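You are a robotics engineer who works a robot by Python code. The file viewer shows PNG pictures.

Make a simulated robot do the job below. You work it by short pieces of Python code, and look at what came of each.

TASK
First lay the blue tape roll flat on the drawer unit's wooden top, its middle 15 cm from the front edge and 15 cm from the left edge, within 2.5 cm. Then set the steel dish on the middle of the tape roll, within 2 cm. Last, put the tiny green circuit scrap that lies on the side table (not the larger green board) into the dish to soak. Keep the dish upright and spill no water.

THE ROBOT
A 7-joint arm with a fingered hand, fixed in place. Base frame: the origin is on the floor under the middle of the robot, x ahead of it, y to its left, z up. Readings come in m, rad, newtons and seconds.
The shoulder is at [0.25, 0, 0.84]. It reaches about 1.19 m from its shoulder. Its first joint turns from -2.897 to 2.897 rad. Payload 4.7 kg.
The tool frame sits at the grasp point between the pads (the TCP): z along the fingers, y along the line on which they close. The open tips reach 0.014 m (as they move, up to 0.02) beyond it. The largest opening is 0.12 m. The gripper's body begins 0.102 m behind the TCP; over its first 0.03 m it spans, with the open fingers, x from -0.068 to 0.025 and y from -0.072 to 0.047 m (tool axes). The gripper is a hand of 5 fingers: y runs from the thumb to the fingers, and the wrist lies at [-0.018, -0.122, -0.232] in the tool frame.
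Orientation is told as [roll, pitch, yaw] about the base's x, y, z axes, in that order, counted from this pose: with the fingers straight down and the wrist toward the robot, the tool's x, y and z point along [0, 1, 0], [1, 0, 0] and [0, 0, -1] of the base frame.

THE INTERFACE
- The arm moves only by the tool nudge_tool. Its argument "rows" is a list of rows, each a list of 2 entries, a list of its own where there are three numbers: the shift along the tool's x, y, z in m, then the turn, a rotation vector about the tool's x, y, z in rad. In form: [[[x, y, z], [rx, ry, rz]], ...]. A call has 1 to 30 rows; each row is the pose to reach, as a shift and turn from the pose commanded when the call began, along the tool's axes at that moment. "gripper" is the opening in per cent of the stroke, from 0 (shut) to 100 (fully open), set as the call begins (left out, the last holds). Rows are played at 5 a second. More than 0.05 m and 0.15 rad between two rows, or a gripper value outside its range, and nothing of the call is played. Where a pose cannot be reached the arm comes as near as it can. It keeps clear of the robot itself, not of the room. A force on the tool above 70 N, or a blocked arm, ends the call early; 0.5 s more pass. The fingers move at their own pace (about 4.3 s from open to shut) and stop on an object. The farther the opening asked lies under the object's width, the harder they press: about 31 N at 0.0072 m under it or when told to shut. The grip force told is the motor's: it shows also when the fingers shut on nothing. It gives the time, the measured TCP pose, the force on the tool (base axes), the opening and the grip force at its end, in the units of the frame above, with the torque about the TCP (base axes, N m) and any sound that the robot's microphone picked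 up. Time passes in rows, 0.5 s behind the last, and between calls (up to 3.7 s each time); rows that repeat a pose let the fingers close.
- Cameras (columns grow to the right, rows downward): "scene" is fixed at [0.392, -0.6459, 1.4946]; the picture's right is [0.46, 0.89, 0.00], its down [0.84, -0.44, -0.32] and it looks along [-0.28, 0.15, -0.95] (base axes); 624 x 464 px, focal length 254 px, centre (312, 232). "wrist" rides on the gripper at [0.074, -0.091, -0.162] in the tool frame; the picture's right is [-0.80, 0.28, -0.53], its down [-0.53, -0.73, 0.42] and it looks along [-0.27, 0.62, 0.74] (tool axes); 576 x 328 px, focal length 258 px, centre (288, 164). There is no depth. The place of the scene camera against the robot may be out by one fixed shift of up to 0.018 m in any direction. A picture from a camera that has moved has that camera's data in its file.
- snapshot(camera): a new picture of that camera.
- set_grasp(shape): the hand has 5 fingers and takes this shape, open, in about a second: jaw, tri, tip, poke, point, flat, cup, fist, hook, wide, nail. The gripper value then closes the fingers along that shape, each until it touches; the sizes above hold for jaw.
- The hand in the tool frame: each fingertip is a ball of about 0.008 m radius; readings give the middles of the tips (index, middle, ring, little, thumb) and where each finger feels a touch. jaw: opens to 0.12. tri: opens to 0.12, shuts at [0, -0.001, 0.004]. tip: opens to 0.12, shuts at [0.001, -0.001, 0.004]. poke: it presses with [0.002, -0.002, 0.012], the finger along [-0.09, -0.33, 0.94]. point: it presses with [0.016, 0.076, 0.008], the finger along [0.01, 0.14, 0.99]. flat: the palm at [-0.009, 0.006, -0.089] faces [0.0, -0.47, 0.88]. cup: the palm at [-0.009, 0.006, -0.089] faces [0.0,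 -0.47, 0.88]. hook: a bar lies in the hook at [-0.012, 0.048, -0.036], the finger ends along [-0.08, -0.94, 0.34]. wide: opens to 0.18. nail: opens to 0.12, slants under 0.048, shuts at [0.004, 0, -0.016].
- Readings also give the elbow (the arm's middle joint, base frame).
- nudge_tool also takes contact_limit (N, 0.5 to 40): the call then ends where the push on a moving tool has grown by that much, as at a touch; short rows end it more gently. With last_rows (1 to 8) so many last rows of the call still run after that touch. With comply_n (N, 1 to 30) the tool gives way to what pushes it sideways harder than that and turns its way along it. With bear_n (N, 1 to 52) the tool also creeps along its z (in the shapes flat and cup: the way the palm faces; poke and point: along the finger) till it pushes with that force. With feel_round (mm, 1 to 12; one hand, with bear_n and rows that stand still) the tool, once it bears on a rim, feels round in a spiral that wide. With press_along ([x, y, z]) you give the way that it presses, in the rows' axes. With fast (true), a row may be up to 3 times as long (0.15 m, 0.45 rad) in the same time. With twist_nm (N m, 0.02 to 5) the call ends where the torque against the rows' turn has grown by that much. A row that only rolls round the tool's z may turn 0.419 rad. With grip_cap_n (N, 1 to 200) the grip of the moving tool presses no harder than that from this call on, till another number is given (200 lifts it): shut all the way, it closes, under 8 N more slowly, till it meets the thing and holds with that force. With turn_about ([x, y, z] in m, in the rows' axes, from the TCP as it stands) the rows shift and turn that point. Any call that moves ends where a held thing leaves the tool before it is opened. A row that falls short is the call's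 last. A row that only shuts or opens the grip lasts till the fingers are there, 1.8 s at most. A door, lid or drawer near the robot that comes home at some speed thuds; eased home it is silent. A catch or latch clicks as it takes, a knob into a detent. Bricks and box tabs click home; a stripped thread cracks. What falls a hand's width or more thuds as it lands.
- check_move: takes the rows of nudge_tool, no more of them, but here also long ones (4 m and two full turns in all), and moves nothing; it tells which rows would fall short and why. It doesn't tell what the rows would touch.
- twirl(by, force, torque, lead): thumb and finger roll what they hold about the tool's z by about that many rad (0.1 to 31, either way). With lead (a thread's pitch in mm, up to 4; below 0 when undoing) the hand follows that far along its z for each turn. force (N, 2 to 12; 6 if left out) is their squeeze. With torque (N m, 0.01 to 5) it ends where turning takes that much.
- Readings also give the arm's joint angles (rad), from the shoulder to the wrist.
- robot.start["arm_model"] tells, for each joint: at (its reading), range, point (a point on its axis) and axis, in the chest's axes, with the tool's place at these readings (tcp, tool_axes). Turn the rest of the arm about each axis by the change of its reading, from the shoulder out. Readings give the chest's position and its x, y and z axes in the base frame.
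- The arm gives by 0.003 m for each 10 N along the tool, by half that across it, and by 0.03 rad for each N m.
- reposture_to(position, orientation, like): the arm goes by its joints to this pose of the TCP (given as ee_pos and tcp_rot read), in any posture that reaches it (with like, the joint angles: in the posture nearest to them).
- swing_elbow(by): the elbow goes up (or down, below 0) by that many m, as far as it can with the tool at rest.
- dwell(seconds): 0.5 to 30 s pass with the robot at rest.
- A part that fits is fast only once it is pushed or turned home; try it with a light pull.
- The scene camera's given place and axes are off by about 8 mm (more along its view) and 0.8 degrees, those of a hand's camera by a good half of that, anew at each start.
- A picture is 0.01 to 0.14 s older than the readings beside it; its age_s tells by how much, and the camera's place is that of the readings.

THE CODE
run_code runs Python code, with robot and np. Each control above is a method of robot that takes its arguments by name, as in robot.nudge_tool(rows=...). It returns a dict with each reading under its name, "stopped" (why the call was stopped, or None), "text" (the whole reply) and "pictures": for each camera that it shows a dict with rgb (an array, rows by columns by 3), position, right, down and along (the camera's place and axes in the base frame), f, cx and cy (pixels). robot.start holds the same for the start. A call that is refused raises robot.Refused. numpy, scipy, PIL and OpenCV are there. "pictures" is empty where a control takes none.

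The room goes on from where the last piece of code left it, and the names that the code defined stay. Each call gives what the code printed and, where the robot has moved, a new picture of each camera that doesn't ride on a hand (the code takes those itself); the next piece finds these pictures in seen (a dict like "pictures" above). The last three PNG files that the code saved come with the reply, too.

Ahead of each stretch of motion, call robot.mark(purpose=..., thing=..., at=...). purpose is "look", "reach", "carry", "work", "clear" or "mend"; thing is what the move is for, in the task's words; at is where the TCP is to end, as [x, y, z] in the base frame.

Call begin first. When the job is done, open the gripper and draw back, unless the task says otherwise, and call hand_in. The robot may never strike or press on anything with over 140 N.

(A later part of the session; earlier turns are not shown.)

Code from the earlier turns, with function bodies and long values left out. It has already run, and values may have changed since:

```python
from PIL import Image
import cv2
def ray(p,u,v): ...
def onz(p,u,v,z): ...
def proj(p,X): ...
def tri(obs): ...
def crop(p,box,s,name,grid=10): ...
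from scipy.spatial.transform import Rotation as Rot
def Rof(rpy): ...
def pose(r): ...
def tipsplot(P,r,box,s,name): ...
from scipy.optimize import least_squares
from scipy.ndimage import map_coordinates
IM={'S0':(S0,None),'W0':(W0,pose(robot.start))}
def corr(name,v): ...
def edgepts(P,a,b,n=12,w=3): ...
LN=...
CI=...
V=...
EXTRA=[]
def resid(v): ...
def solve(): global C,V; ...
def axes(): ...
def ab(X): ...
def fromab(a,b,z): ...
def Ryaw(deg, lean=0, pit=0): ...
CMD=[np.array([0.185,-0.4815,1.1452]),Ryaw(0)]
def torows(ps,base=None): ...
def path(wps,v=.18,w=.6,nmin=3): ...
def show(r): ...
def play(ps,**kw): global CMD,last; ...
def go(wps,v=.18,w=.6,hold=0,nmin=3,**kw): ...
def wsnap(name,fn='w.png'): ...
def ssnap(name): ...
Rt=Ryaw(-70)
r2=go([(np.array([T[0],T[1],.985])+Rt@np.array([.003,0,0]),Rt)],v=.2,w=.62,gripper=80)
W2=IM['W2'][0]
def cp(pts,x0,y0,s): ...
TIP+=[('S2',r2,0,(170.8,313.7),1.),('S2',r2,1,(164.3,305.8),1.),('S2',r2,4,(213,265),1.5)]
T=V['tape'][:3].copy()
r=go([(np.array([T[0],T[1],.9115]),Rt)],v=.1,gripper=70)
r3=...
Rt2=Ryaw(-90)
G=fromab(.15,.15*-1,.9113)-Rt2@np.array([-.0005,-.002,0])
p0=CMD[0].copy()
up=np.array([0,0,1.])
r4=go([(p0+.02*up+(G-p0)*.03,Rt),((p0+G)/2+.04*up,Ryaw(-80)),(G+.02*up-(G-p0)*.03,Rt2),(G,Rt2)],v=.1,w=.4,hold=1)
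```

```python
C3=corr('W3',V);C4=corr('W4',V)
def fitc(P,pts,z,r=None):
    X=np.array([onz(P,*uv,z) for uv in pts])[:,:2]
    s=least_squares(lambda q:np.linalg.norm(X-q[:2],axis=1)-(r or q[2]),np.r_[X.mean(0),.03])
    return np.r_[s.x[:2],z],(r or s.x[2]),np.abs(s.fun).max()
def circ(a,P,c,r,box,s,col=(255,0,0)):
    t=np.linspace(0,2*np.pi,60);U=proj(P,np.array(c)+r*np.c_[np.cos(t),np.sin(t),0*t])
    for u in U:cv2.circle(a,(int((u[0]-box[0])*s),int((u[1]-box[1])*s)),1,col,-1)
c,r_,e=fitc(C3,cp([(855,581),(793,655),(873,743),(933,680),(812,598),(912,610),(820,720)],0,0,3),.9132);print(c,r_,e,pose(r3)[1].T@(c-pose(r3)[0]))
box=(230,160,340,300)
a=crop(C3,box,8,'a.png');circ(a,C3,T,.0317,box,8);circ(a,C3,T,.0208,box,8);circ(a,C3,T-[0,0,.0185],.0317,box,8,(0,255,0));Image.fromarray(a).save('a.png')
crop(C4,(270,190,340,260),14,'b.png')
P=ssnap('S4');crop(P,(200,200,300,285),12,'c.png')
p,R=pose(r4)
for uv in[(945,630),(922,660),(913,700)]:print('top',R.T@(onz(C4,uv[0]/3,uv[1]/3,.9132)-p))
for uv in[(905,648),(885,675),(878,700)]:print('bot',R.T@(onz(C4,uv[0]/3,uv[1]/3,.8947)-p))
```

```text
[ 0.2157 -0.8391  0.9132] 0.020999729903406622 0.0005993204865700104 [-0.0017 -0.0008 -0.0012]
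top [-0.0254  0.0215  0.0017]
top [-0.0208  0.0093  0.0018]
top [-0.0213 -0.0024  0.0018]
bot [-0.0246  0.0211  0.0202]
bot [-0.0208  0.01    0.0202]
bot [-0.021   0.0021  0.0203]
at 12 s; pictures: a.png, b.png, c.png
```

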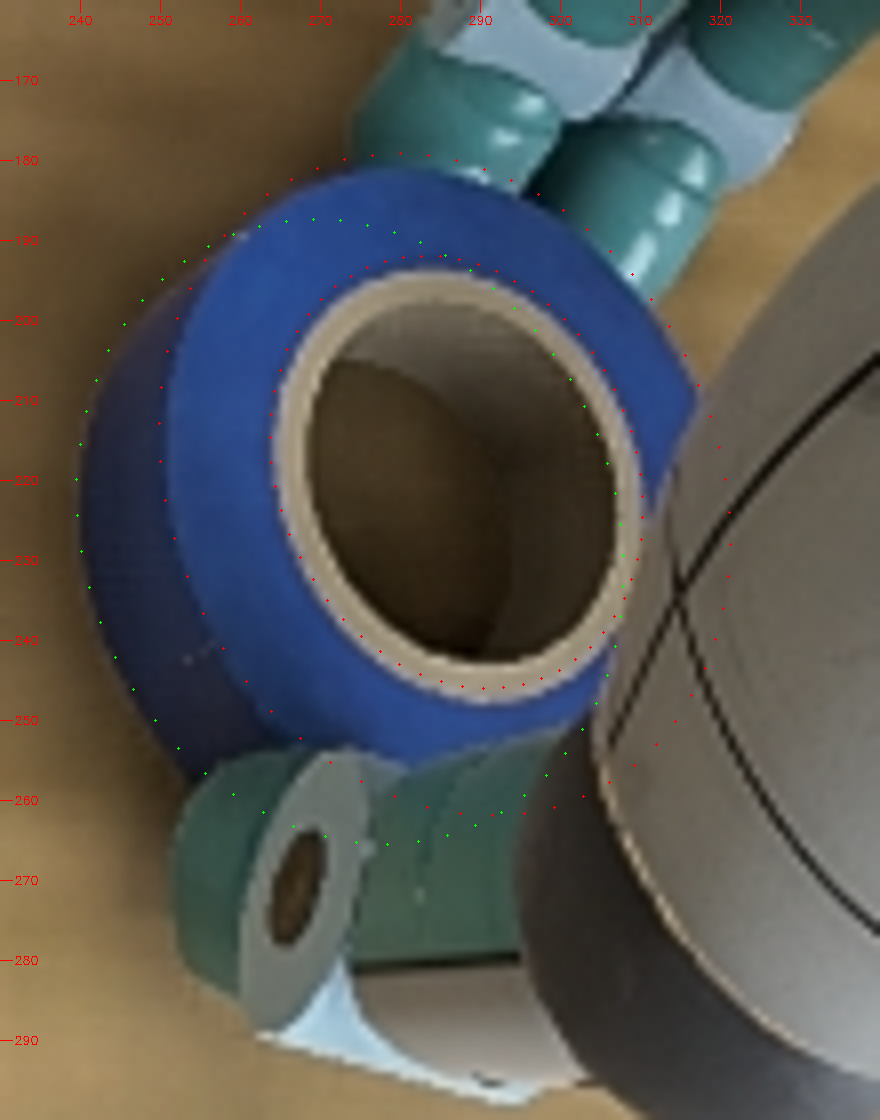

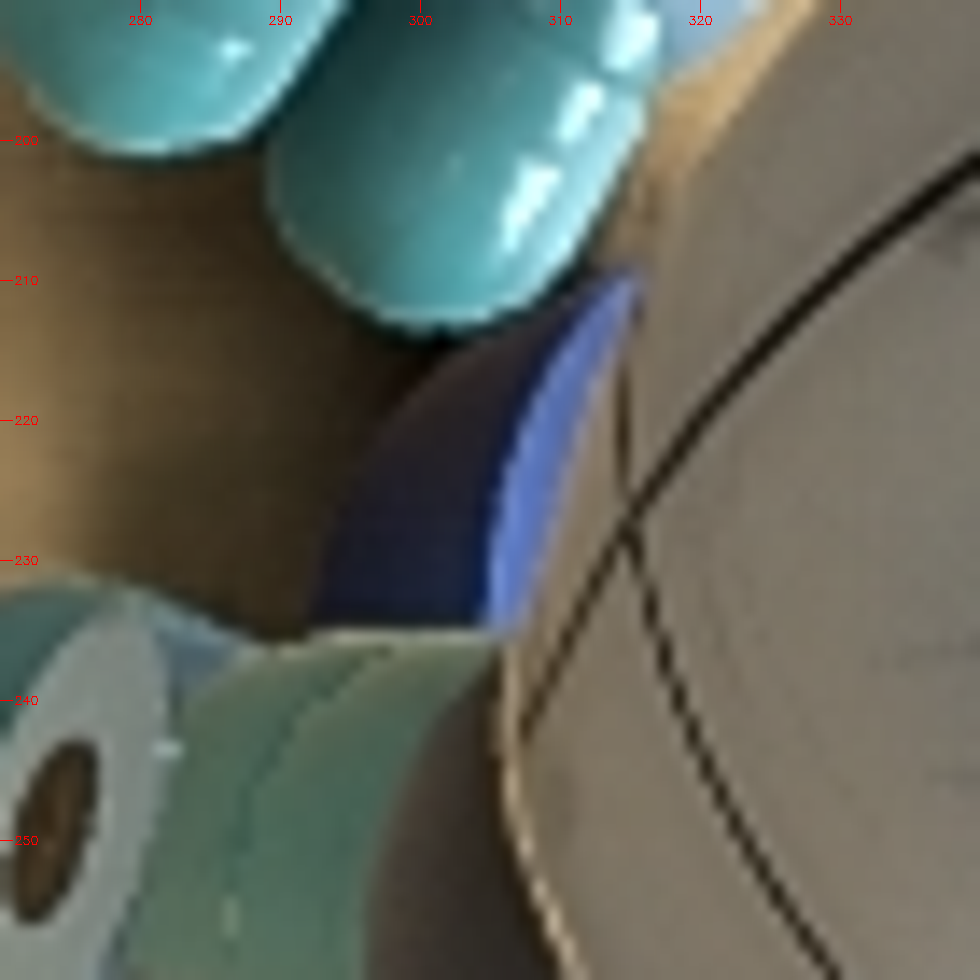

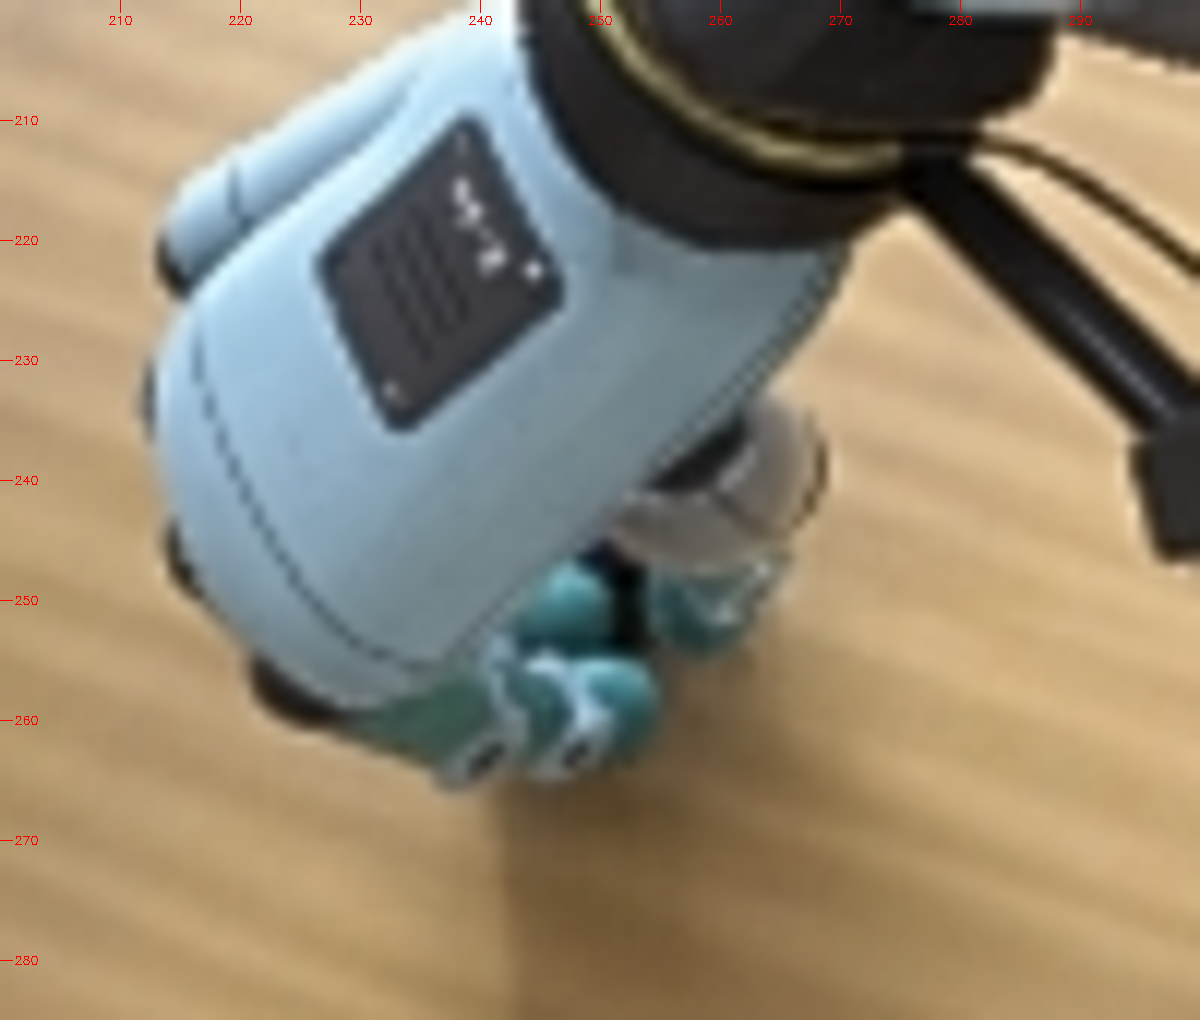

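```python
c1,_,e=fitc(C4,cp([(618,278),(560,360),(520,440),(497,520),(487,620)],270,190,14),.9132,.0317) 
X=np.array([onz(C4,*uv,.9132) for uv in cp([(618,278),(560,360),(520,440),(497,520),(487,620)],270,190,14)]+[onz(C4,*uv,.8947) for uv in cp([(460,350),(380,430),(332,520),(310,620)],270,190,14)])[:,:2]
s=least_squares(lambda q:np.linalg.norm(X-q,axis=1)-.0317,[.142,-.715]);T2=np.r_[s.x,.9132];print(T2,s.fun)
Pg=np.r_[s.x,.9115]+Rt2@np.array([.005,0,0])
robot.mark(purpose='mend',thing='blue tape roll',at=Pg.tolist())
p0=CMD[0].copy()
go([(p0+.018*up,Rt2),(Pg+.04*up,Rt2)],v=.1)
last=robot.set_grasp(shape='jaw');show(last);r5=last
wsnap('W5');print(robot.snapshot(camera='wrist').keys())
```

```text
[ 0.1418 -0.7157  0.9132] [ 0.0001 -0.0004 -0.0003 -0.0001 -0.0001 -0.      0.0002  0.0004  0.0002]
clock: 13.2
ee_pos: [0.1453, -0.7156, 0.9515]
tcp_rot: [0.003, 0.003, -1.568]
wrist_force: [-0.4, 0.0, 0.1]
wrist_torque: [-0.03, -0.03, 0.01]
finger_gap: 0.0001
finger_force: 3.2
shape: tri
fingertips: [[0.0113, 0.0043, 0.0052], [-0.0105, 0.0036, 0.0041], [-0.0293, -0.008, -0.0721], [-0.0438, -0.008, -0.079], [-0.0006, -0.0071, 0.0032]]
joint angles: [1.773, 0.202, 0.202, 1.501, 0.215, 0.616, -0.339]
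elbow: [0.2116, -0.181, 1.2846]
joints allow a turn about the tool's z of: [2.443, -2.094]
chest position: [0.2498, -0.0011, 0.8408]
chest axes: [[1.0, 0.0001, -0.0001], [-0.0001, 1.0, 0.0001], [0.0001, -0.0001, 1.0]]
CMD [ 0.1468 -0.7157  0.9515]
clock: 14.1
ee_pos: [0.145, -0.7158, 0.9512]
tcp_rot: [0.001, 0.003, -1.568]
wrist_force: [0.6, -0.2, -0.3]
wrist_torque: [0.04, -0.01, 0.02]
finger_gap: 0.1145
finger_force: 0.1
shape: jaw
fingertips: [[0.0067, 0.0628, 0.0064], [-0.0126, 0.0677, 0.0052], [-0.0339, 0.0631, 0.0011], [-0.0508, 0.0524, -0.0152], [0.0003, -0.0674, 0.0029]]
joint angles: [1.773, 0.202, 0.202, 1.501, 0.213, 0.614, -0.339]
elbow: [0.2139, -0.1816, 1.2864]
chest position: [0.2497, -0.0011, 0.8408]
chest axes: [[1.0, 0.0, -0.0001], [0.0, 1.0, 0.0001], [0.0001, -0.0001, 1.0]]
dict_keys(['stopped', 'text', 'taken', 'pictures'])
at 14 s; pictures: scene, w.png
```

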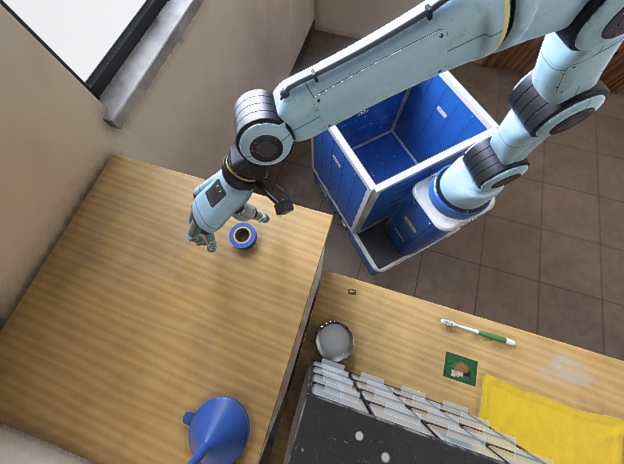

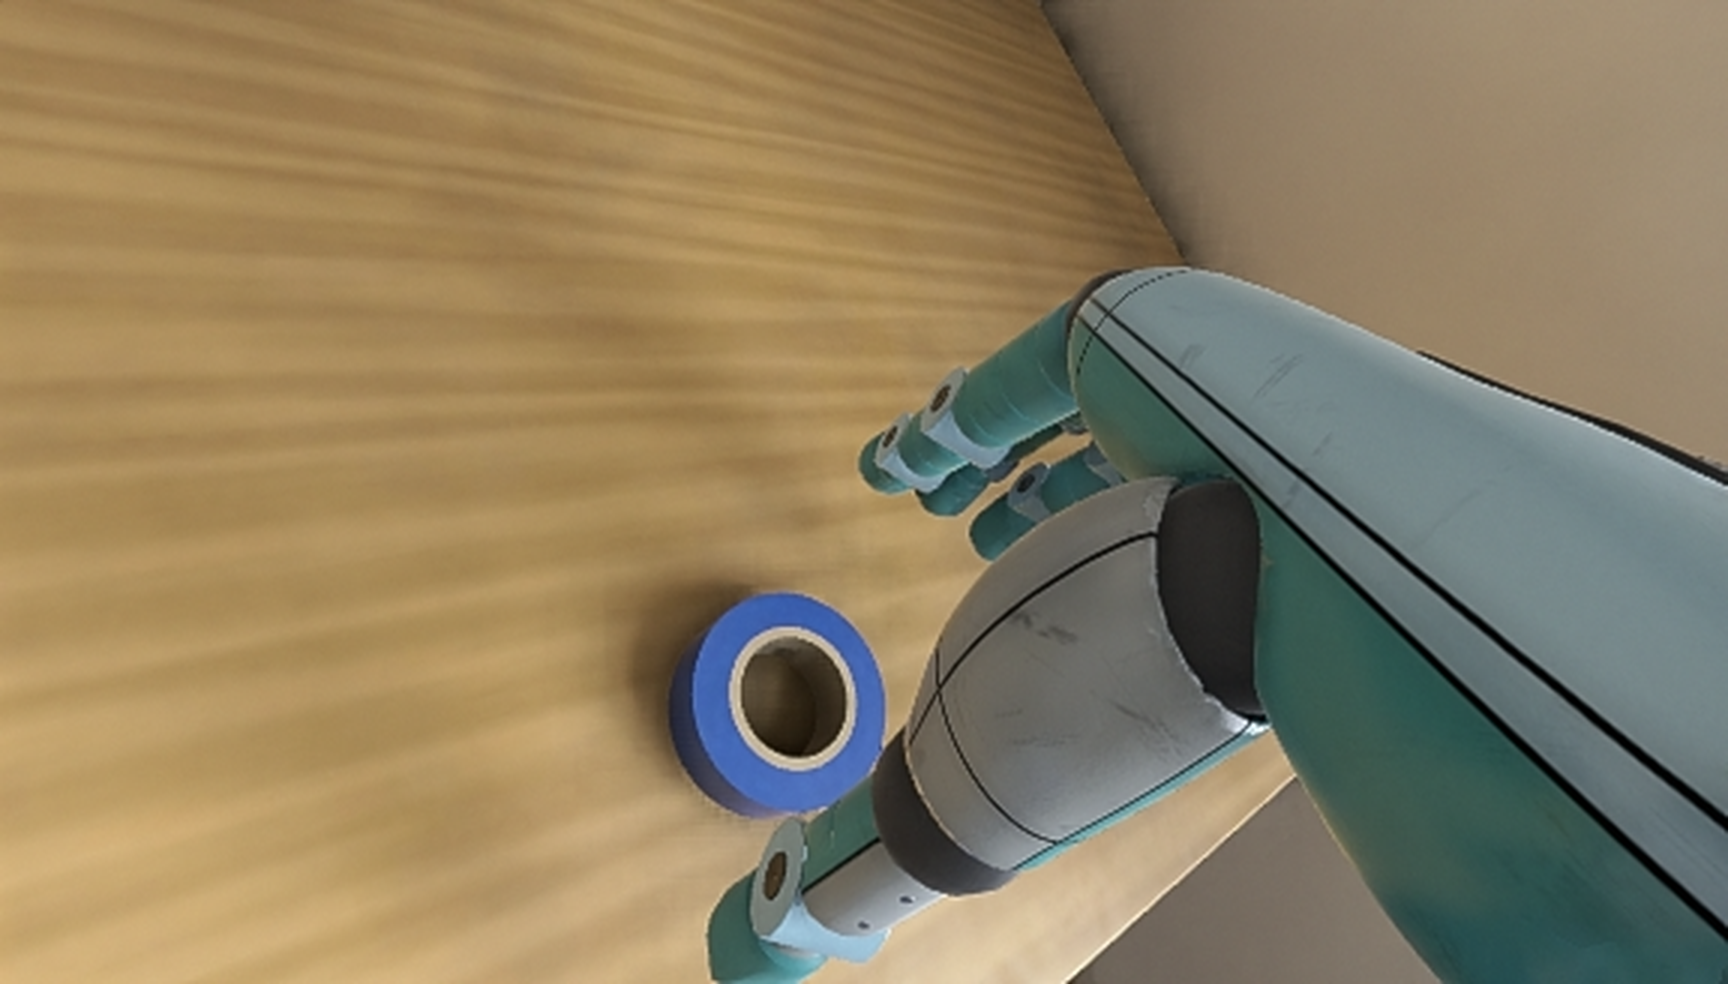

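```python
def tapec(name,z):
    P=corr(name,V);im=cv2.resize(P['rgb'],None,fx=4,fy=4,interpolation=cv2.INTER_CUBIC).astype(int)
    m=((im[...,2]-im[...,0]>25)&(im[...,2]-im[...,1]>20)).astype(np.uint8)
    cs,h=cv2.findContours(m,cv2.RETR_CCOMP,cv2.CHAIN_APPROX_NONE)
    out=[]
    for c,hh in zip(cs,h[0]):
        if hh[3]>=0 and len(c)>120:
            f=fitc(P,(c[::6,0]+.5)/4,z)
            if .015<f[1]<.026 and f[2]<.004:out.append(f)
    return out
f=tapec('W5',.9132);print(f);T2=f[0][0]
err=pose(r5)[0]-CMD[0];print(err)
Pg=np.r_[T2[:2],.9115]+Rt2@np.array([.006,.001,0])-np.r_[err[:2],0]
robot.mark(purpose='mend',thing='blue tape roll',at=Pg.tolist())
r=go([(Pg,Rt2)],v=.07,gripper=63)
if not r['stopped'] and abs(r['wrist_force'][2])<4:
    r6=play([tuple(CMD)],gripper=0,grip_cap_n=5)
wsnap('W6');f=tapec('W6',.9132);print(f)
if f:print(pose(last)[1].T@(f[0][0]-pose(last)[0]))
```

```text
[(array([ 0.1439, -0.7155,  0.9132]), np.float64(0.020771740426409276), np.float64(0.00018539776495804863))]
[-0.0018 -0.0001 -0.0003]
clock: 15.5
ee_pos: [0.1513, -0.7161, 0.9107]
tcp_rot: [0.001, 0.003, -1.57]
wrist_force: [0.7, -0.8, -0.5]
wrist_torque: [0.01, -0.01, 0.01]
finger_gap: 0.0788
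finger_force: 12.5
shape: jaw
fingertips: [[0.0072, 0.0478, 0.005], [-0.0127, 0.0477, 0.0051], [-0.0327, 0.0471, 0.0], [-0.0499, 0.0467, -0.0136], [-0.0002, -0.0476, 0.0037]]
joint angles: [1.765, 0.204, 0.243, 1.539, 0.23, 0.534, -0.356]
elbow: [0.2121, -0.1914, 1.2804]
joints allow a turn about the tool's z of: [2.618, -2.269]
chest position: [0.2498, -0.0011, 0.8408]
chest axes: [[1.0, 0.0, -0.0001], [0.0, 1.0, 0.0001], [0.0001, -0.0001, 1.0]]
CMD [ 0.1517 -0.7164  0.9115]
clock: 17.1
ee_pos: [0.1513, -0.7161, 0.9107]
tcp_rot: [0.001, 0.003, -1.57]
wrist_force: [0.2, 0.3, 0.6]
mean force: [-0.1, -0.03, 0.09]
wrist_torque: [-0.01, -0.01, 0.03]
finger_gap: 0.0545
finger_force: 5.1
shape: jaw
fingertips: [[0.0068, 0.0343, 0.0047], [-0.013, 0.0376, 0.0052], [-0.0323, 0.0301, -0.0001], [-0.0497, 0.0485, -0.014], [-0.0004, -0.036, 0.0031]]
touch: [[0.0061, 0.0264, 0.0044], [-0.0113, 0.0304, 0.0052], -, -, [-0.0014, -0.029, 0.0031]]
joint angles: [1.765, 0.204, 0.243, 1.539, 0.23, 0.532, -0.356]
elbow: [0.2121, -0.1914, 1.2804]
joints allow a turn about the tool's z of: [2.618, -2.269]
chest position: [0.2498, -0.0011, 0.8408]
chest axes: [[1.0, 0.0, -0.0001], [0.0, 1.0, 0.0001], [0.0001, -0.0001, 1.0]]
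CMD [ 0.1517 -0.7164  0.9115]
[]
at 17 s; pictures: scene, w.png
```

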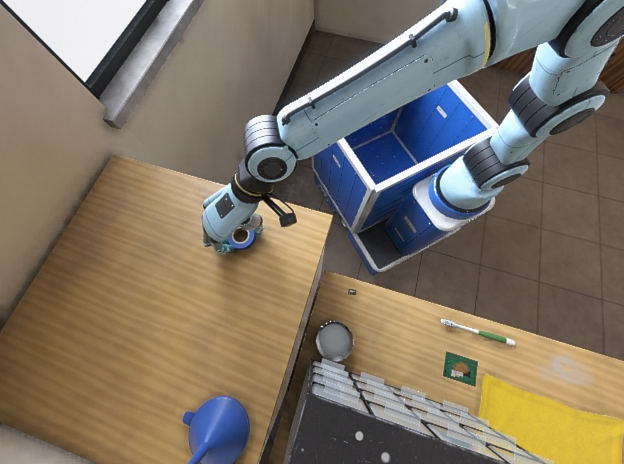

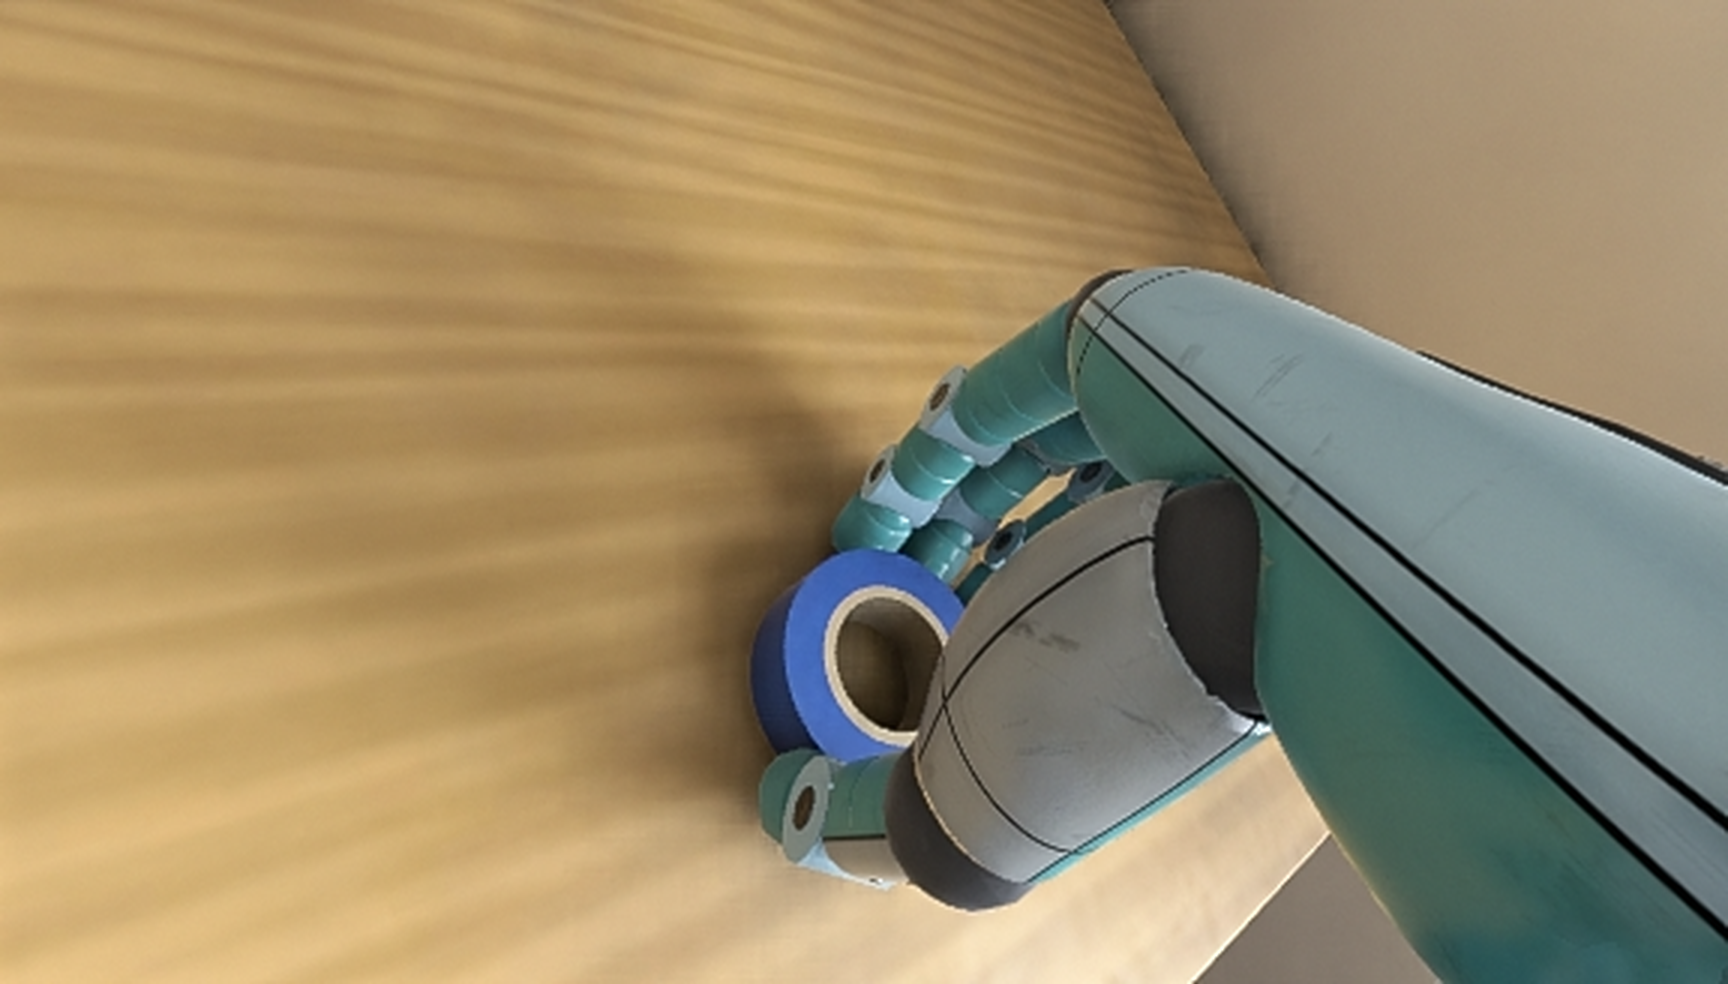

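```python
def ringfit(name,c,r,score,w=.003,n=72,it=2,fixr=False,P=None):
    P=P or corr(name,V);img=score(P['rgb'].astype(float));c=np.array(c,float)
    for _ in range(it):
        pts=[];ss=np.linspace(-w,w,61)
        for t in np.linspace(0,2*np.pi,n,endpoint=False):
            d=np.array([np.cos(t),np.sin(t),0]);U=proj(P,c+(r+ss)[:,None]*d)
            pr=map_coordinates(img,[U[:,1]-.5,U[:,0]-.5],order=1,mode='nearest');g=pr[12:]-pr[:-12]
            k=np.argmax(g);pts.append(np.r_[(c+(r+ss[k+6])*d)[:2],g[k],U[k+6]])
        pts=np.array(pts);pts=pts[pts[:,2]>.5*np.percentile(pts[:,2],85)]
        s=least_squares(lambda q:np.linalg.norm(pts[:,:2]-q[:2],axis=1)-(r if fixr else q[2]),np.r_[c[:2],r],loss='cauchy',f_scale=.0005)
        c[:2]=s.x[:2]
    return c,s.x[2],pts[np.abs(s.fun)<.001,3:]
blue=lambda im:im[...,2]-im[...,0]
c6,rr,_=ringfit('W6',T2,.0208,blue);o6=pose(r6)[1].T@(c6-pose(r6)[0]);print(c6,rr,o6)
goal=fromab(.15,-.15,.9132);p0=CMD[0].copy();G=p0+goal-c6
robot.mark(purpose='carry',thing='blue tape roll',at=G.tolist())
r7=go([(p0+.009*up+(G-p0)*.15,Rt2),((p0+G)/2+.013*up,Rt2),(G+.009*up-(G-p0)*.15,Rt2),(G,Rt2)],v=.06)
wsnap('W7');c7,rr,_=ringfit('W7',goal,.0208,blue,w=.005);print(c7,rr,pose(r7)[1].T@(c7-pose(r7)[0]),ab(c7))
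```

```text
[ 0.1408 -0.7197  0.9132] 0.020704843892144185 [-0.0105  0.0036 -0.0025]
clock: 19.1
ee_pos: [0.204, -0.7055, 0.9109]
tcp_rot: [0.001, 0.003, -1.57]
wrist_force: [-0.4, -1.1, 0.5]
wrist_torque: [-0.04, -0.01, 0.01]
finger_gap: 0.0544
finger_force: 4.7
shape: jaw
fingertips: [[0.0068, 0.0343, 0.0047], [-0.0127, 0.0372, 0.0043], [-0.0323, 0.0301, -0.0001], [-0.0497, 0.0485, -0.014], [0.0008, -0.0367, 0.0031]]
touch: [[0.006, 0.0269, 0.0048], [-0.0113, 0.0302, 0.004], -, -, [-0.0024, -0.0303, 0.0027]]
joint angles: [1.681, 0.164, 0.251, 1.587, 0.136, 0.506, -0.208]
elbow: [0.2291, -0.1737, 1.2849]
joints allow a turn about the tool's z of: [0.0, -2.443]
chest position: [0.2497, -0.0011, 0.8408]
chest axes: [[1.0, 0.0, -0.0001], [0.0, 1.0, 0.0001], [0.0001, -0.0001, 1.0]]
CMD [ 0.2038 -0.7055  0.9115]
[ 0.1945 -0.7077  0.9132] 0.02081821286375505 [-0.0095  0.0022 -0.0023] [ 0.1504 -0.1481  0.9132]
at 19 s; pictures: scene, w.png
```

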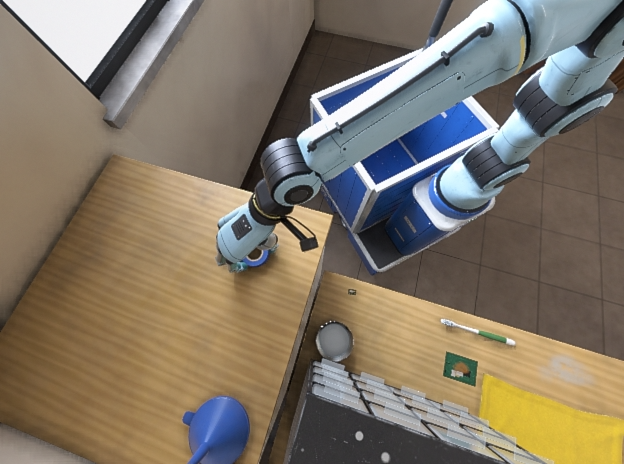

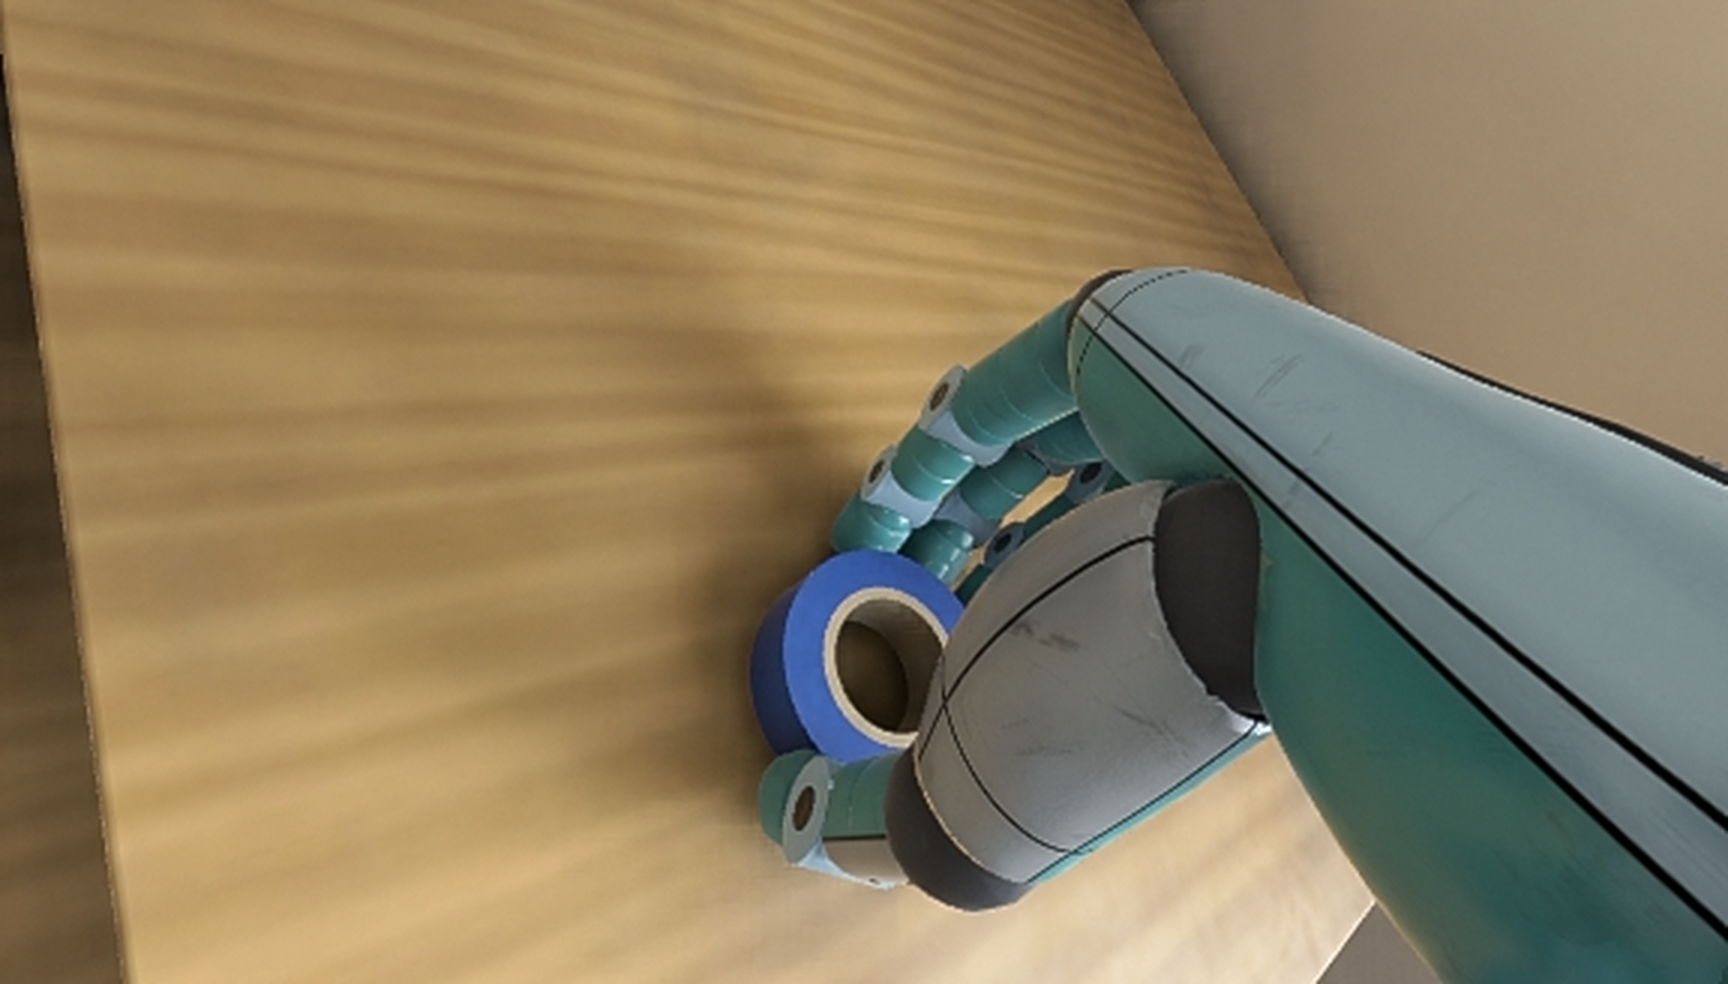

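```python
AM=robot.start['arm_model'];CH=np.array([0.2498,-0.0011,0.8408])
def fk(q):
    R=np.eye(3);t=np.zeros(3);ax=[];pt=[]
    for i in range(7):
        a=np.array(AM['axis'][i]);a=a/np.linalg.norm(a);p=np.array(AM['point'][i])
        ax.append(R@a);pt.append(R@p+t+CH)
        Ri=Rot.from_rotvec(a*(q[i]-AM['at'][i])).as_matrix()
        t=R@(p-Ri@p)+t;R=R@Ri
    return R@np.array(AM['tcp'])+t+CH,R@np.array(AM['tool_axes']).T,np.array(ax),np.array(pt)
def ik(q,p,R):
    q=np.array(q,float)
    for _ in range(60):
        P,Rq,ax,pt=fk(q);e=np.r_[p-P,Rot.from_matrix(R@Rq.T).as_rotvec()]
        if np.abs(e).max()<1e-5:break
        J=np.r_[np.cross(ax,P-pt).T,ax.T];q+=J.T@np.linalg.solve(J@J.T+1e-4*np.eye(6),e)
    return q
print(fk(r7['joint angles'])[0])
W7=IM['W7'][0];W5=IM['W5'][0]
LN+=[('du',1,'W7',edgepts(W7,(4,45),(41,322),w=2)),('du',0,'W5',edgepts(W5,(360,324),(428,262),n=6,w=2))]
solve()
Rd=Ryaw(-122,15)
def mid(Ra,Rb,f):return Rot.from_rotvec(f*Rot.from_matrix(Rb@Ra.T).as_rotvec()).as_matrix()@Ra
p0=CMD[0].copy()
wps=[(p0+.035*up,Rt2),(fromab(.18,-.03,.975),mid(Rt2,Rd,.45)),(fromab(.215,.11,.945),mid(Rt2,Rd,.92)),(fromab(.25,.108,.845),Rd)]
ps=path(wps,v=.17);q=r7['joint angles']
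for p,R in ps+[(fromab(.2815,.0905,.774),Rd)]:
    q=ik(q,p,R);print(ab(p),q.round(2),'minb',min(ab(p+R@np.array(t))[1] for t in[(-.013,.086,-.03),(-.042,.084,-.03),(-.06,.076,-.022)]).round(3))
print(robot.check_move(rows=torows(ps))['text'])
```

```text
[ 0.2029 -0.7063  0.9125]
sp [-0.0153 -0.0004 -0.0187] [0.0026 0.0027 0.0016]
sr [-0.0129 -0.003  -0.0036] [0.0049 0.0052 0.0036]
wp [-0.0001 -0.0011 -0.0011] [0.0008 0.0013 0.0011]
wr [ 0.0003 -0.0036  0.0001] [0.0038 0.0025 0.003 ]
du [ 0.1929 -0.4984  0.894  -0.7789] [0.0013 0.0012 0.0019 0.0032]
st [ 0.2822 -0.5657  0.7493 -0.7825] [0.0018 0.0017 0.0044 0.0044]
dish [ 0.4571 -0.6315  0.7808  0.0469] [0.0019 0.0016 0.0034 0.0004]
tape [ 0.217  -0.8403  0.9126  0.0317] [0.0008 0.0012 0.0019 0.0003]
core [0.0208] [0.0003]
Pb1 [ 0.6163 -0.3865  0.7508] [0.0037 0.002  0.0045]
Pb2 [ 0.673  -0.3304  0.7508] [0.0042 0.0022 0.0045]
Pb3 [ 0.7152 -0.372   0.751 ] [0.0045 0.0022 0.0045]
Pb4 [ 0.6582 -0.4286  0.7509] [0.0039 0.002  0.0045]
Pg1 [ 0.6167 -0.2854  0.757 ] [0.0042 0.0024 0.0053]
Pg2 [ 0.6658 -0.2369  0.7581] [0.0048 0.0028 0.0056]
Pscrap [ 0.3734 -0.5263  0.7508] [0.0021 0.0015 0.0044]
tapeb [ 0.2169 -0.8402  0.894   0.0317] [0.0008 0.0012 0.0019 0.0004]
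rms 0.41659957834833905 2.8084235591022555
[ 0.1532 -0.1398  0.9182] [ 1.68  0.16  0.25  1.59  0.13  0.51 -0.21] minb -0.236
[ 0.1532 -0.1398  0.9364] [ 1.68  0.16  0.23  1.57  0.13  0.55 -0.2 ] minb -0.236
[ 0.1536 -0.1381  0.9509] [ 1.68  0.15  0.22  1.56  0.12  0.57 -0.18] minb -0.234
[ 0.1581 -0.1199  0.9614] [ 1.65  0.12  0.21  1.58  0.07  0.57 -0.07] minb -0.217
[ 0.1658 -0.088   0.9693] [ 1.6   0.07  0.22  1.63 -0.02  0.56  0.13] minb -0.185
[ 0.1745 -0.0525  0.9739] [ 1.54  0.02  0.22  1.68 -0.13  0.56  0.35] minb -0.15
[ 0.1818 -0.0222  0.9749] [ 1.48 -0.02  0.23  1.72 -0.23  0.56  0.55] minb -0.119
[0.1886 0.0095 0.9727] [ 1.42 -0.06  0.25  1.75 -0.34  0.56  0.76] minb -0.086
[0.1953 0.0433 0.9682] [ 1.35 -0.1   0.27  1.79 -0.44  0.58  0.97] minb -0.052
[0.2022 0.0746 0.9615] [ 1.28 -0.13  0.29  1.81 -0.53  0.6   1.17] minb -0.02
[0.209  0.0986 0.9532] [ 1.22 -0.15  0.32  1.83 -0.61  0.62  1.32] minb 0.005
[0.2159 0.1109 0.9435] [ 1.19 -0.15  0.34  1.83 -0.65  0.63  1.42] minb 0.017
[0.2239 0.116  0.9258] [ 1.17 -0.14  0.36  1.83 -0.7   0.61  1.51] minb 0.023
[0.2331 0.1174 0.899 ] [ 1.16 -0.12  0.4   1.83 -0.76  0.58  1.6 ] minb 0.025
[0.2417 0.1145 0.8716] [ 1.15 -0.09  0.44  1.82 -0.82  0.55  1.69] minb 0.022
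[0.2478 0.1101 0.852 ] [ 1.16 -0.07  0.47  1.81 -0.87  0.52  1.74] minb 0.018
[0.25  0.108 0.845] [ 1.16 -0.07  0.48  1.8  -0.88  0.51  1.76] minb 0.015
[0.2815 0.0905 0.774 ] [ 1.17  0.03  0.59  1.71 -1.06  0.44  1.94] minb -0.002
every row is in reach
fingertips at the last pose, as now bent (base frame): [[0.435, -0.63, 0.842], [0.417, -0.622, 0.838], [0.404, -0.606, 0.837], [0.376, -0.611, 0.846], [0.466, -0.566, 0.842]]
at 19 s; pictures: scene
```

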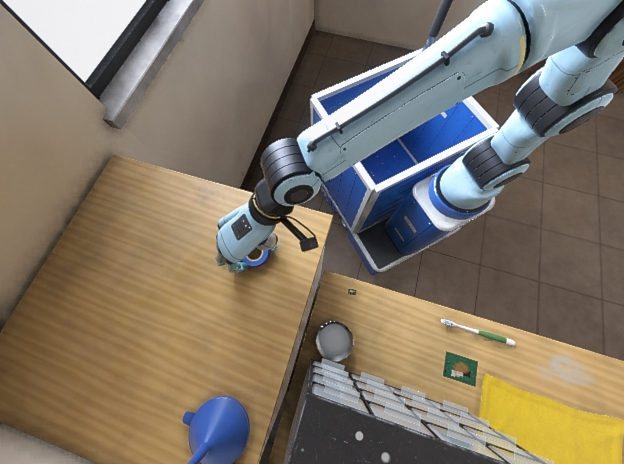

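```python
p0=CMD[0].copy()
robot.mark(purpose='clear',thing='blue tape roll',at=p0.tolist())
r=play([tuple(CMD)],gripper=64)
wsnap('W8','a.png')
Rd=Ryaw(-124,15)
robot.mark(purpose='reach',thing='steel dish',at=fromab(.2815,.0905,.773).tolist())
wps=[(p0+.035*up,Rt2),(fromab(.18,-.03,.975),mid(Rt2,Rd,.45)),(fromab(.212,.113,.945),mid(Rt2,Rd,.92)),(fromab(.248,.112,.845),Rd)]
r9=go(wps,v=.16,hold=1,gripper=90)
wsnap('W9');P=ssnap('S9');crop(P,(220,200,420,400),6,'c.png')
```

```text
clock: 20.9
ee_pos: [0.2038, -0.7056, 0.9108]
tcp_rot: [0.001, 0.003, -1.57]
wrist_force: [0.6, -0.2, 0.2]
mean force: [-0.09, 0.04, 0.02]
wrist_torque: [-0.02, 0.01, 0.01]
finger_gap: 0.0778
finger_force: 0.0
shape: jaw
fingertips: [[0.0072, 0.0472, 0.0054], [-0.0137, 0.0463, 0.0047], [-0.0318, 0.0479, 0.0003], [-0.051, 0.0559, -0.0173], [-0.0002, -0.0482, 0.0043]]
joint angles: [1.681, 0.164, 0.251, 1.587, 0.138, 0.506, -0.209]
elbow: [0.2291, -0.1737, 1.2849]
joints allow a turn about the tool's z of: [0.0, -2.443]
chest position: [0.2498, -0.0011, 0.8408]
chest axes: [[1.0, 0.0, -0.0001], [0.0, 1.0, 0.0001], [0.0001, -0.0001, 1.0]]
CMD [ 0.2038 -0.7055  0.9115]
clock: 25.1
ee_pos: [0.4484, -0.5924, 0.8439]
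tcp_rot: [0.261, 0.0, -2.159]
wrist_force: [-0.5, 0.6, -0.8]
wrist_torque: [-0.02, -0.01, 0.01]
finger_gap: 0.1088
finger_force: 0.2
shape: jaw
fingertips: [[0.0072, 0.062, 0.0054], [-0.0141, 0.0632, 0.0053], [-0.0324, 0.0632, 0.001], [-0.051, 0.0632, -0.0196], [-0.0001, -0.0643, 0.0041]]
joint angles: [1.147, -0.091, 0.518, 1.778, -0.888, 0.545, 1.791]
elbow: [0.2983, -0.1074, 1.2857]
joints allow a turn about the tool's z of: [2.094, -3.665]
chest position: [0.2498, -0.0011, 0.8408]
chest axes: [[1.0, 0.0001, -0.0001], [-0.0001, 1.0, 0.0001], [0.0001, -0.0001, 1.0]]
CMD [ 0.4481 -0.5929  0.845 ]
at 25 s; pictures: scene, a.png, w.png, c.png
```

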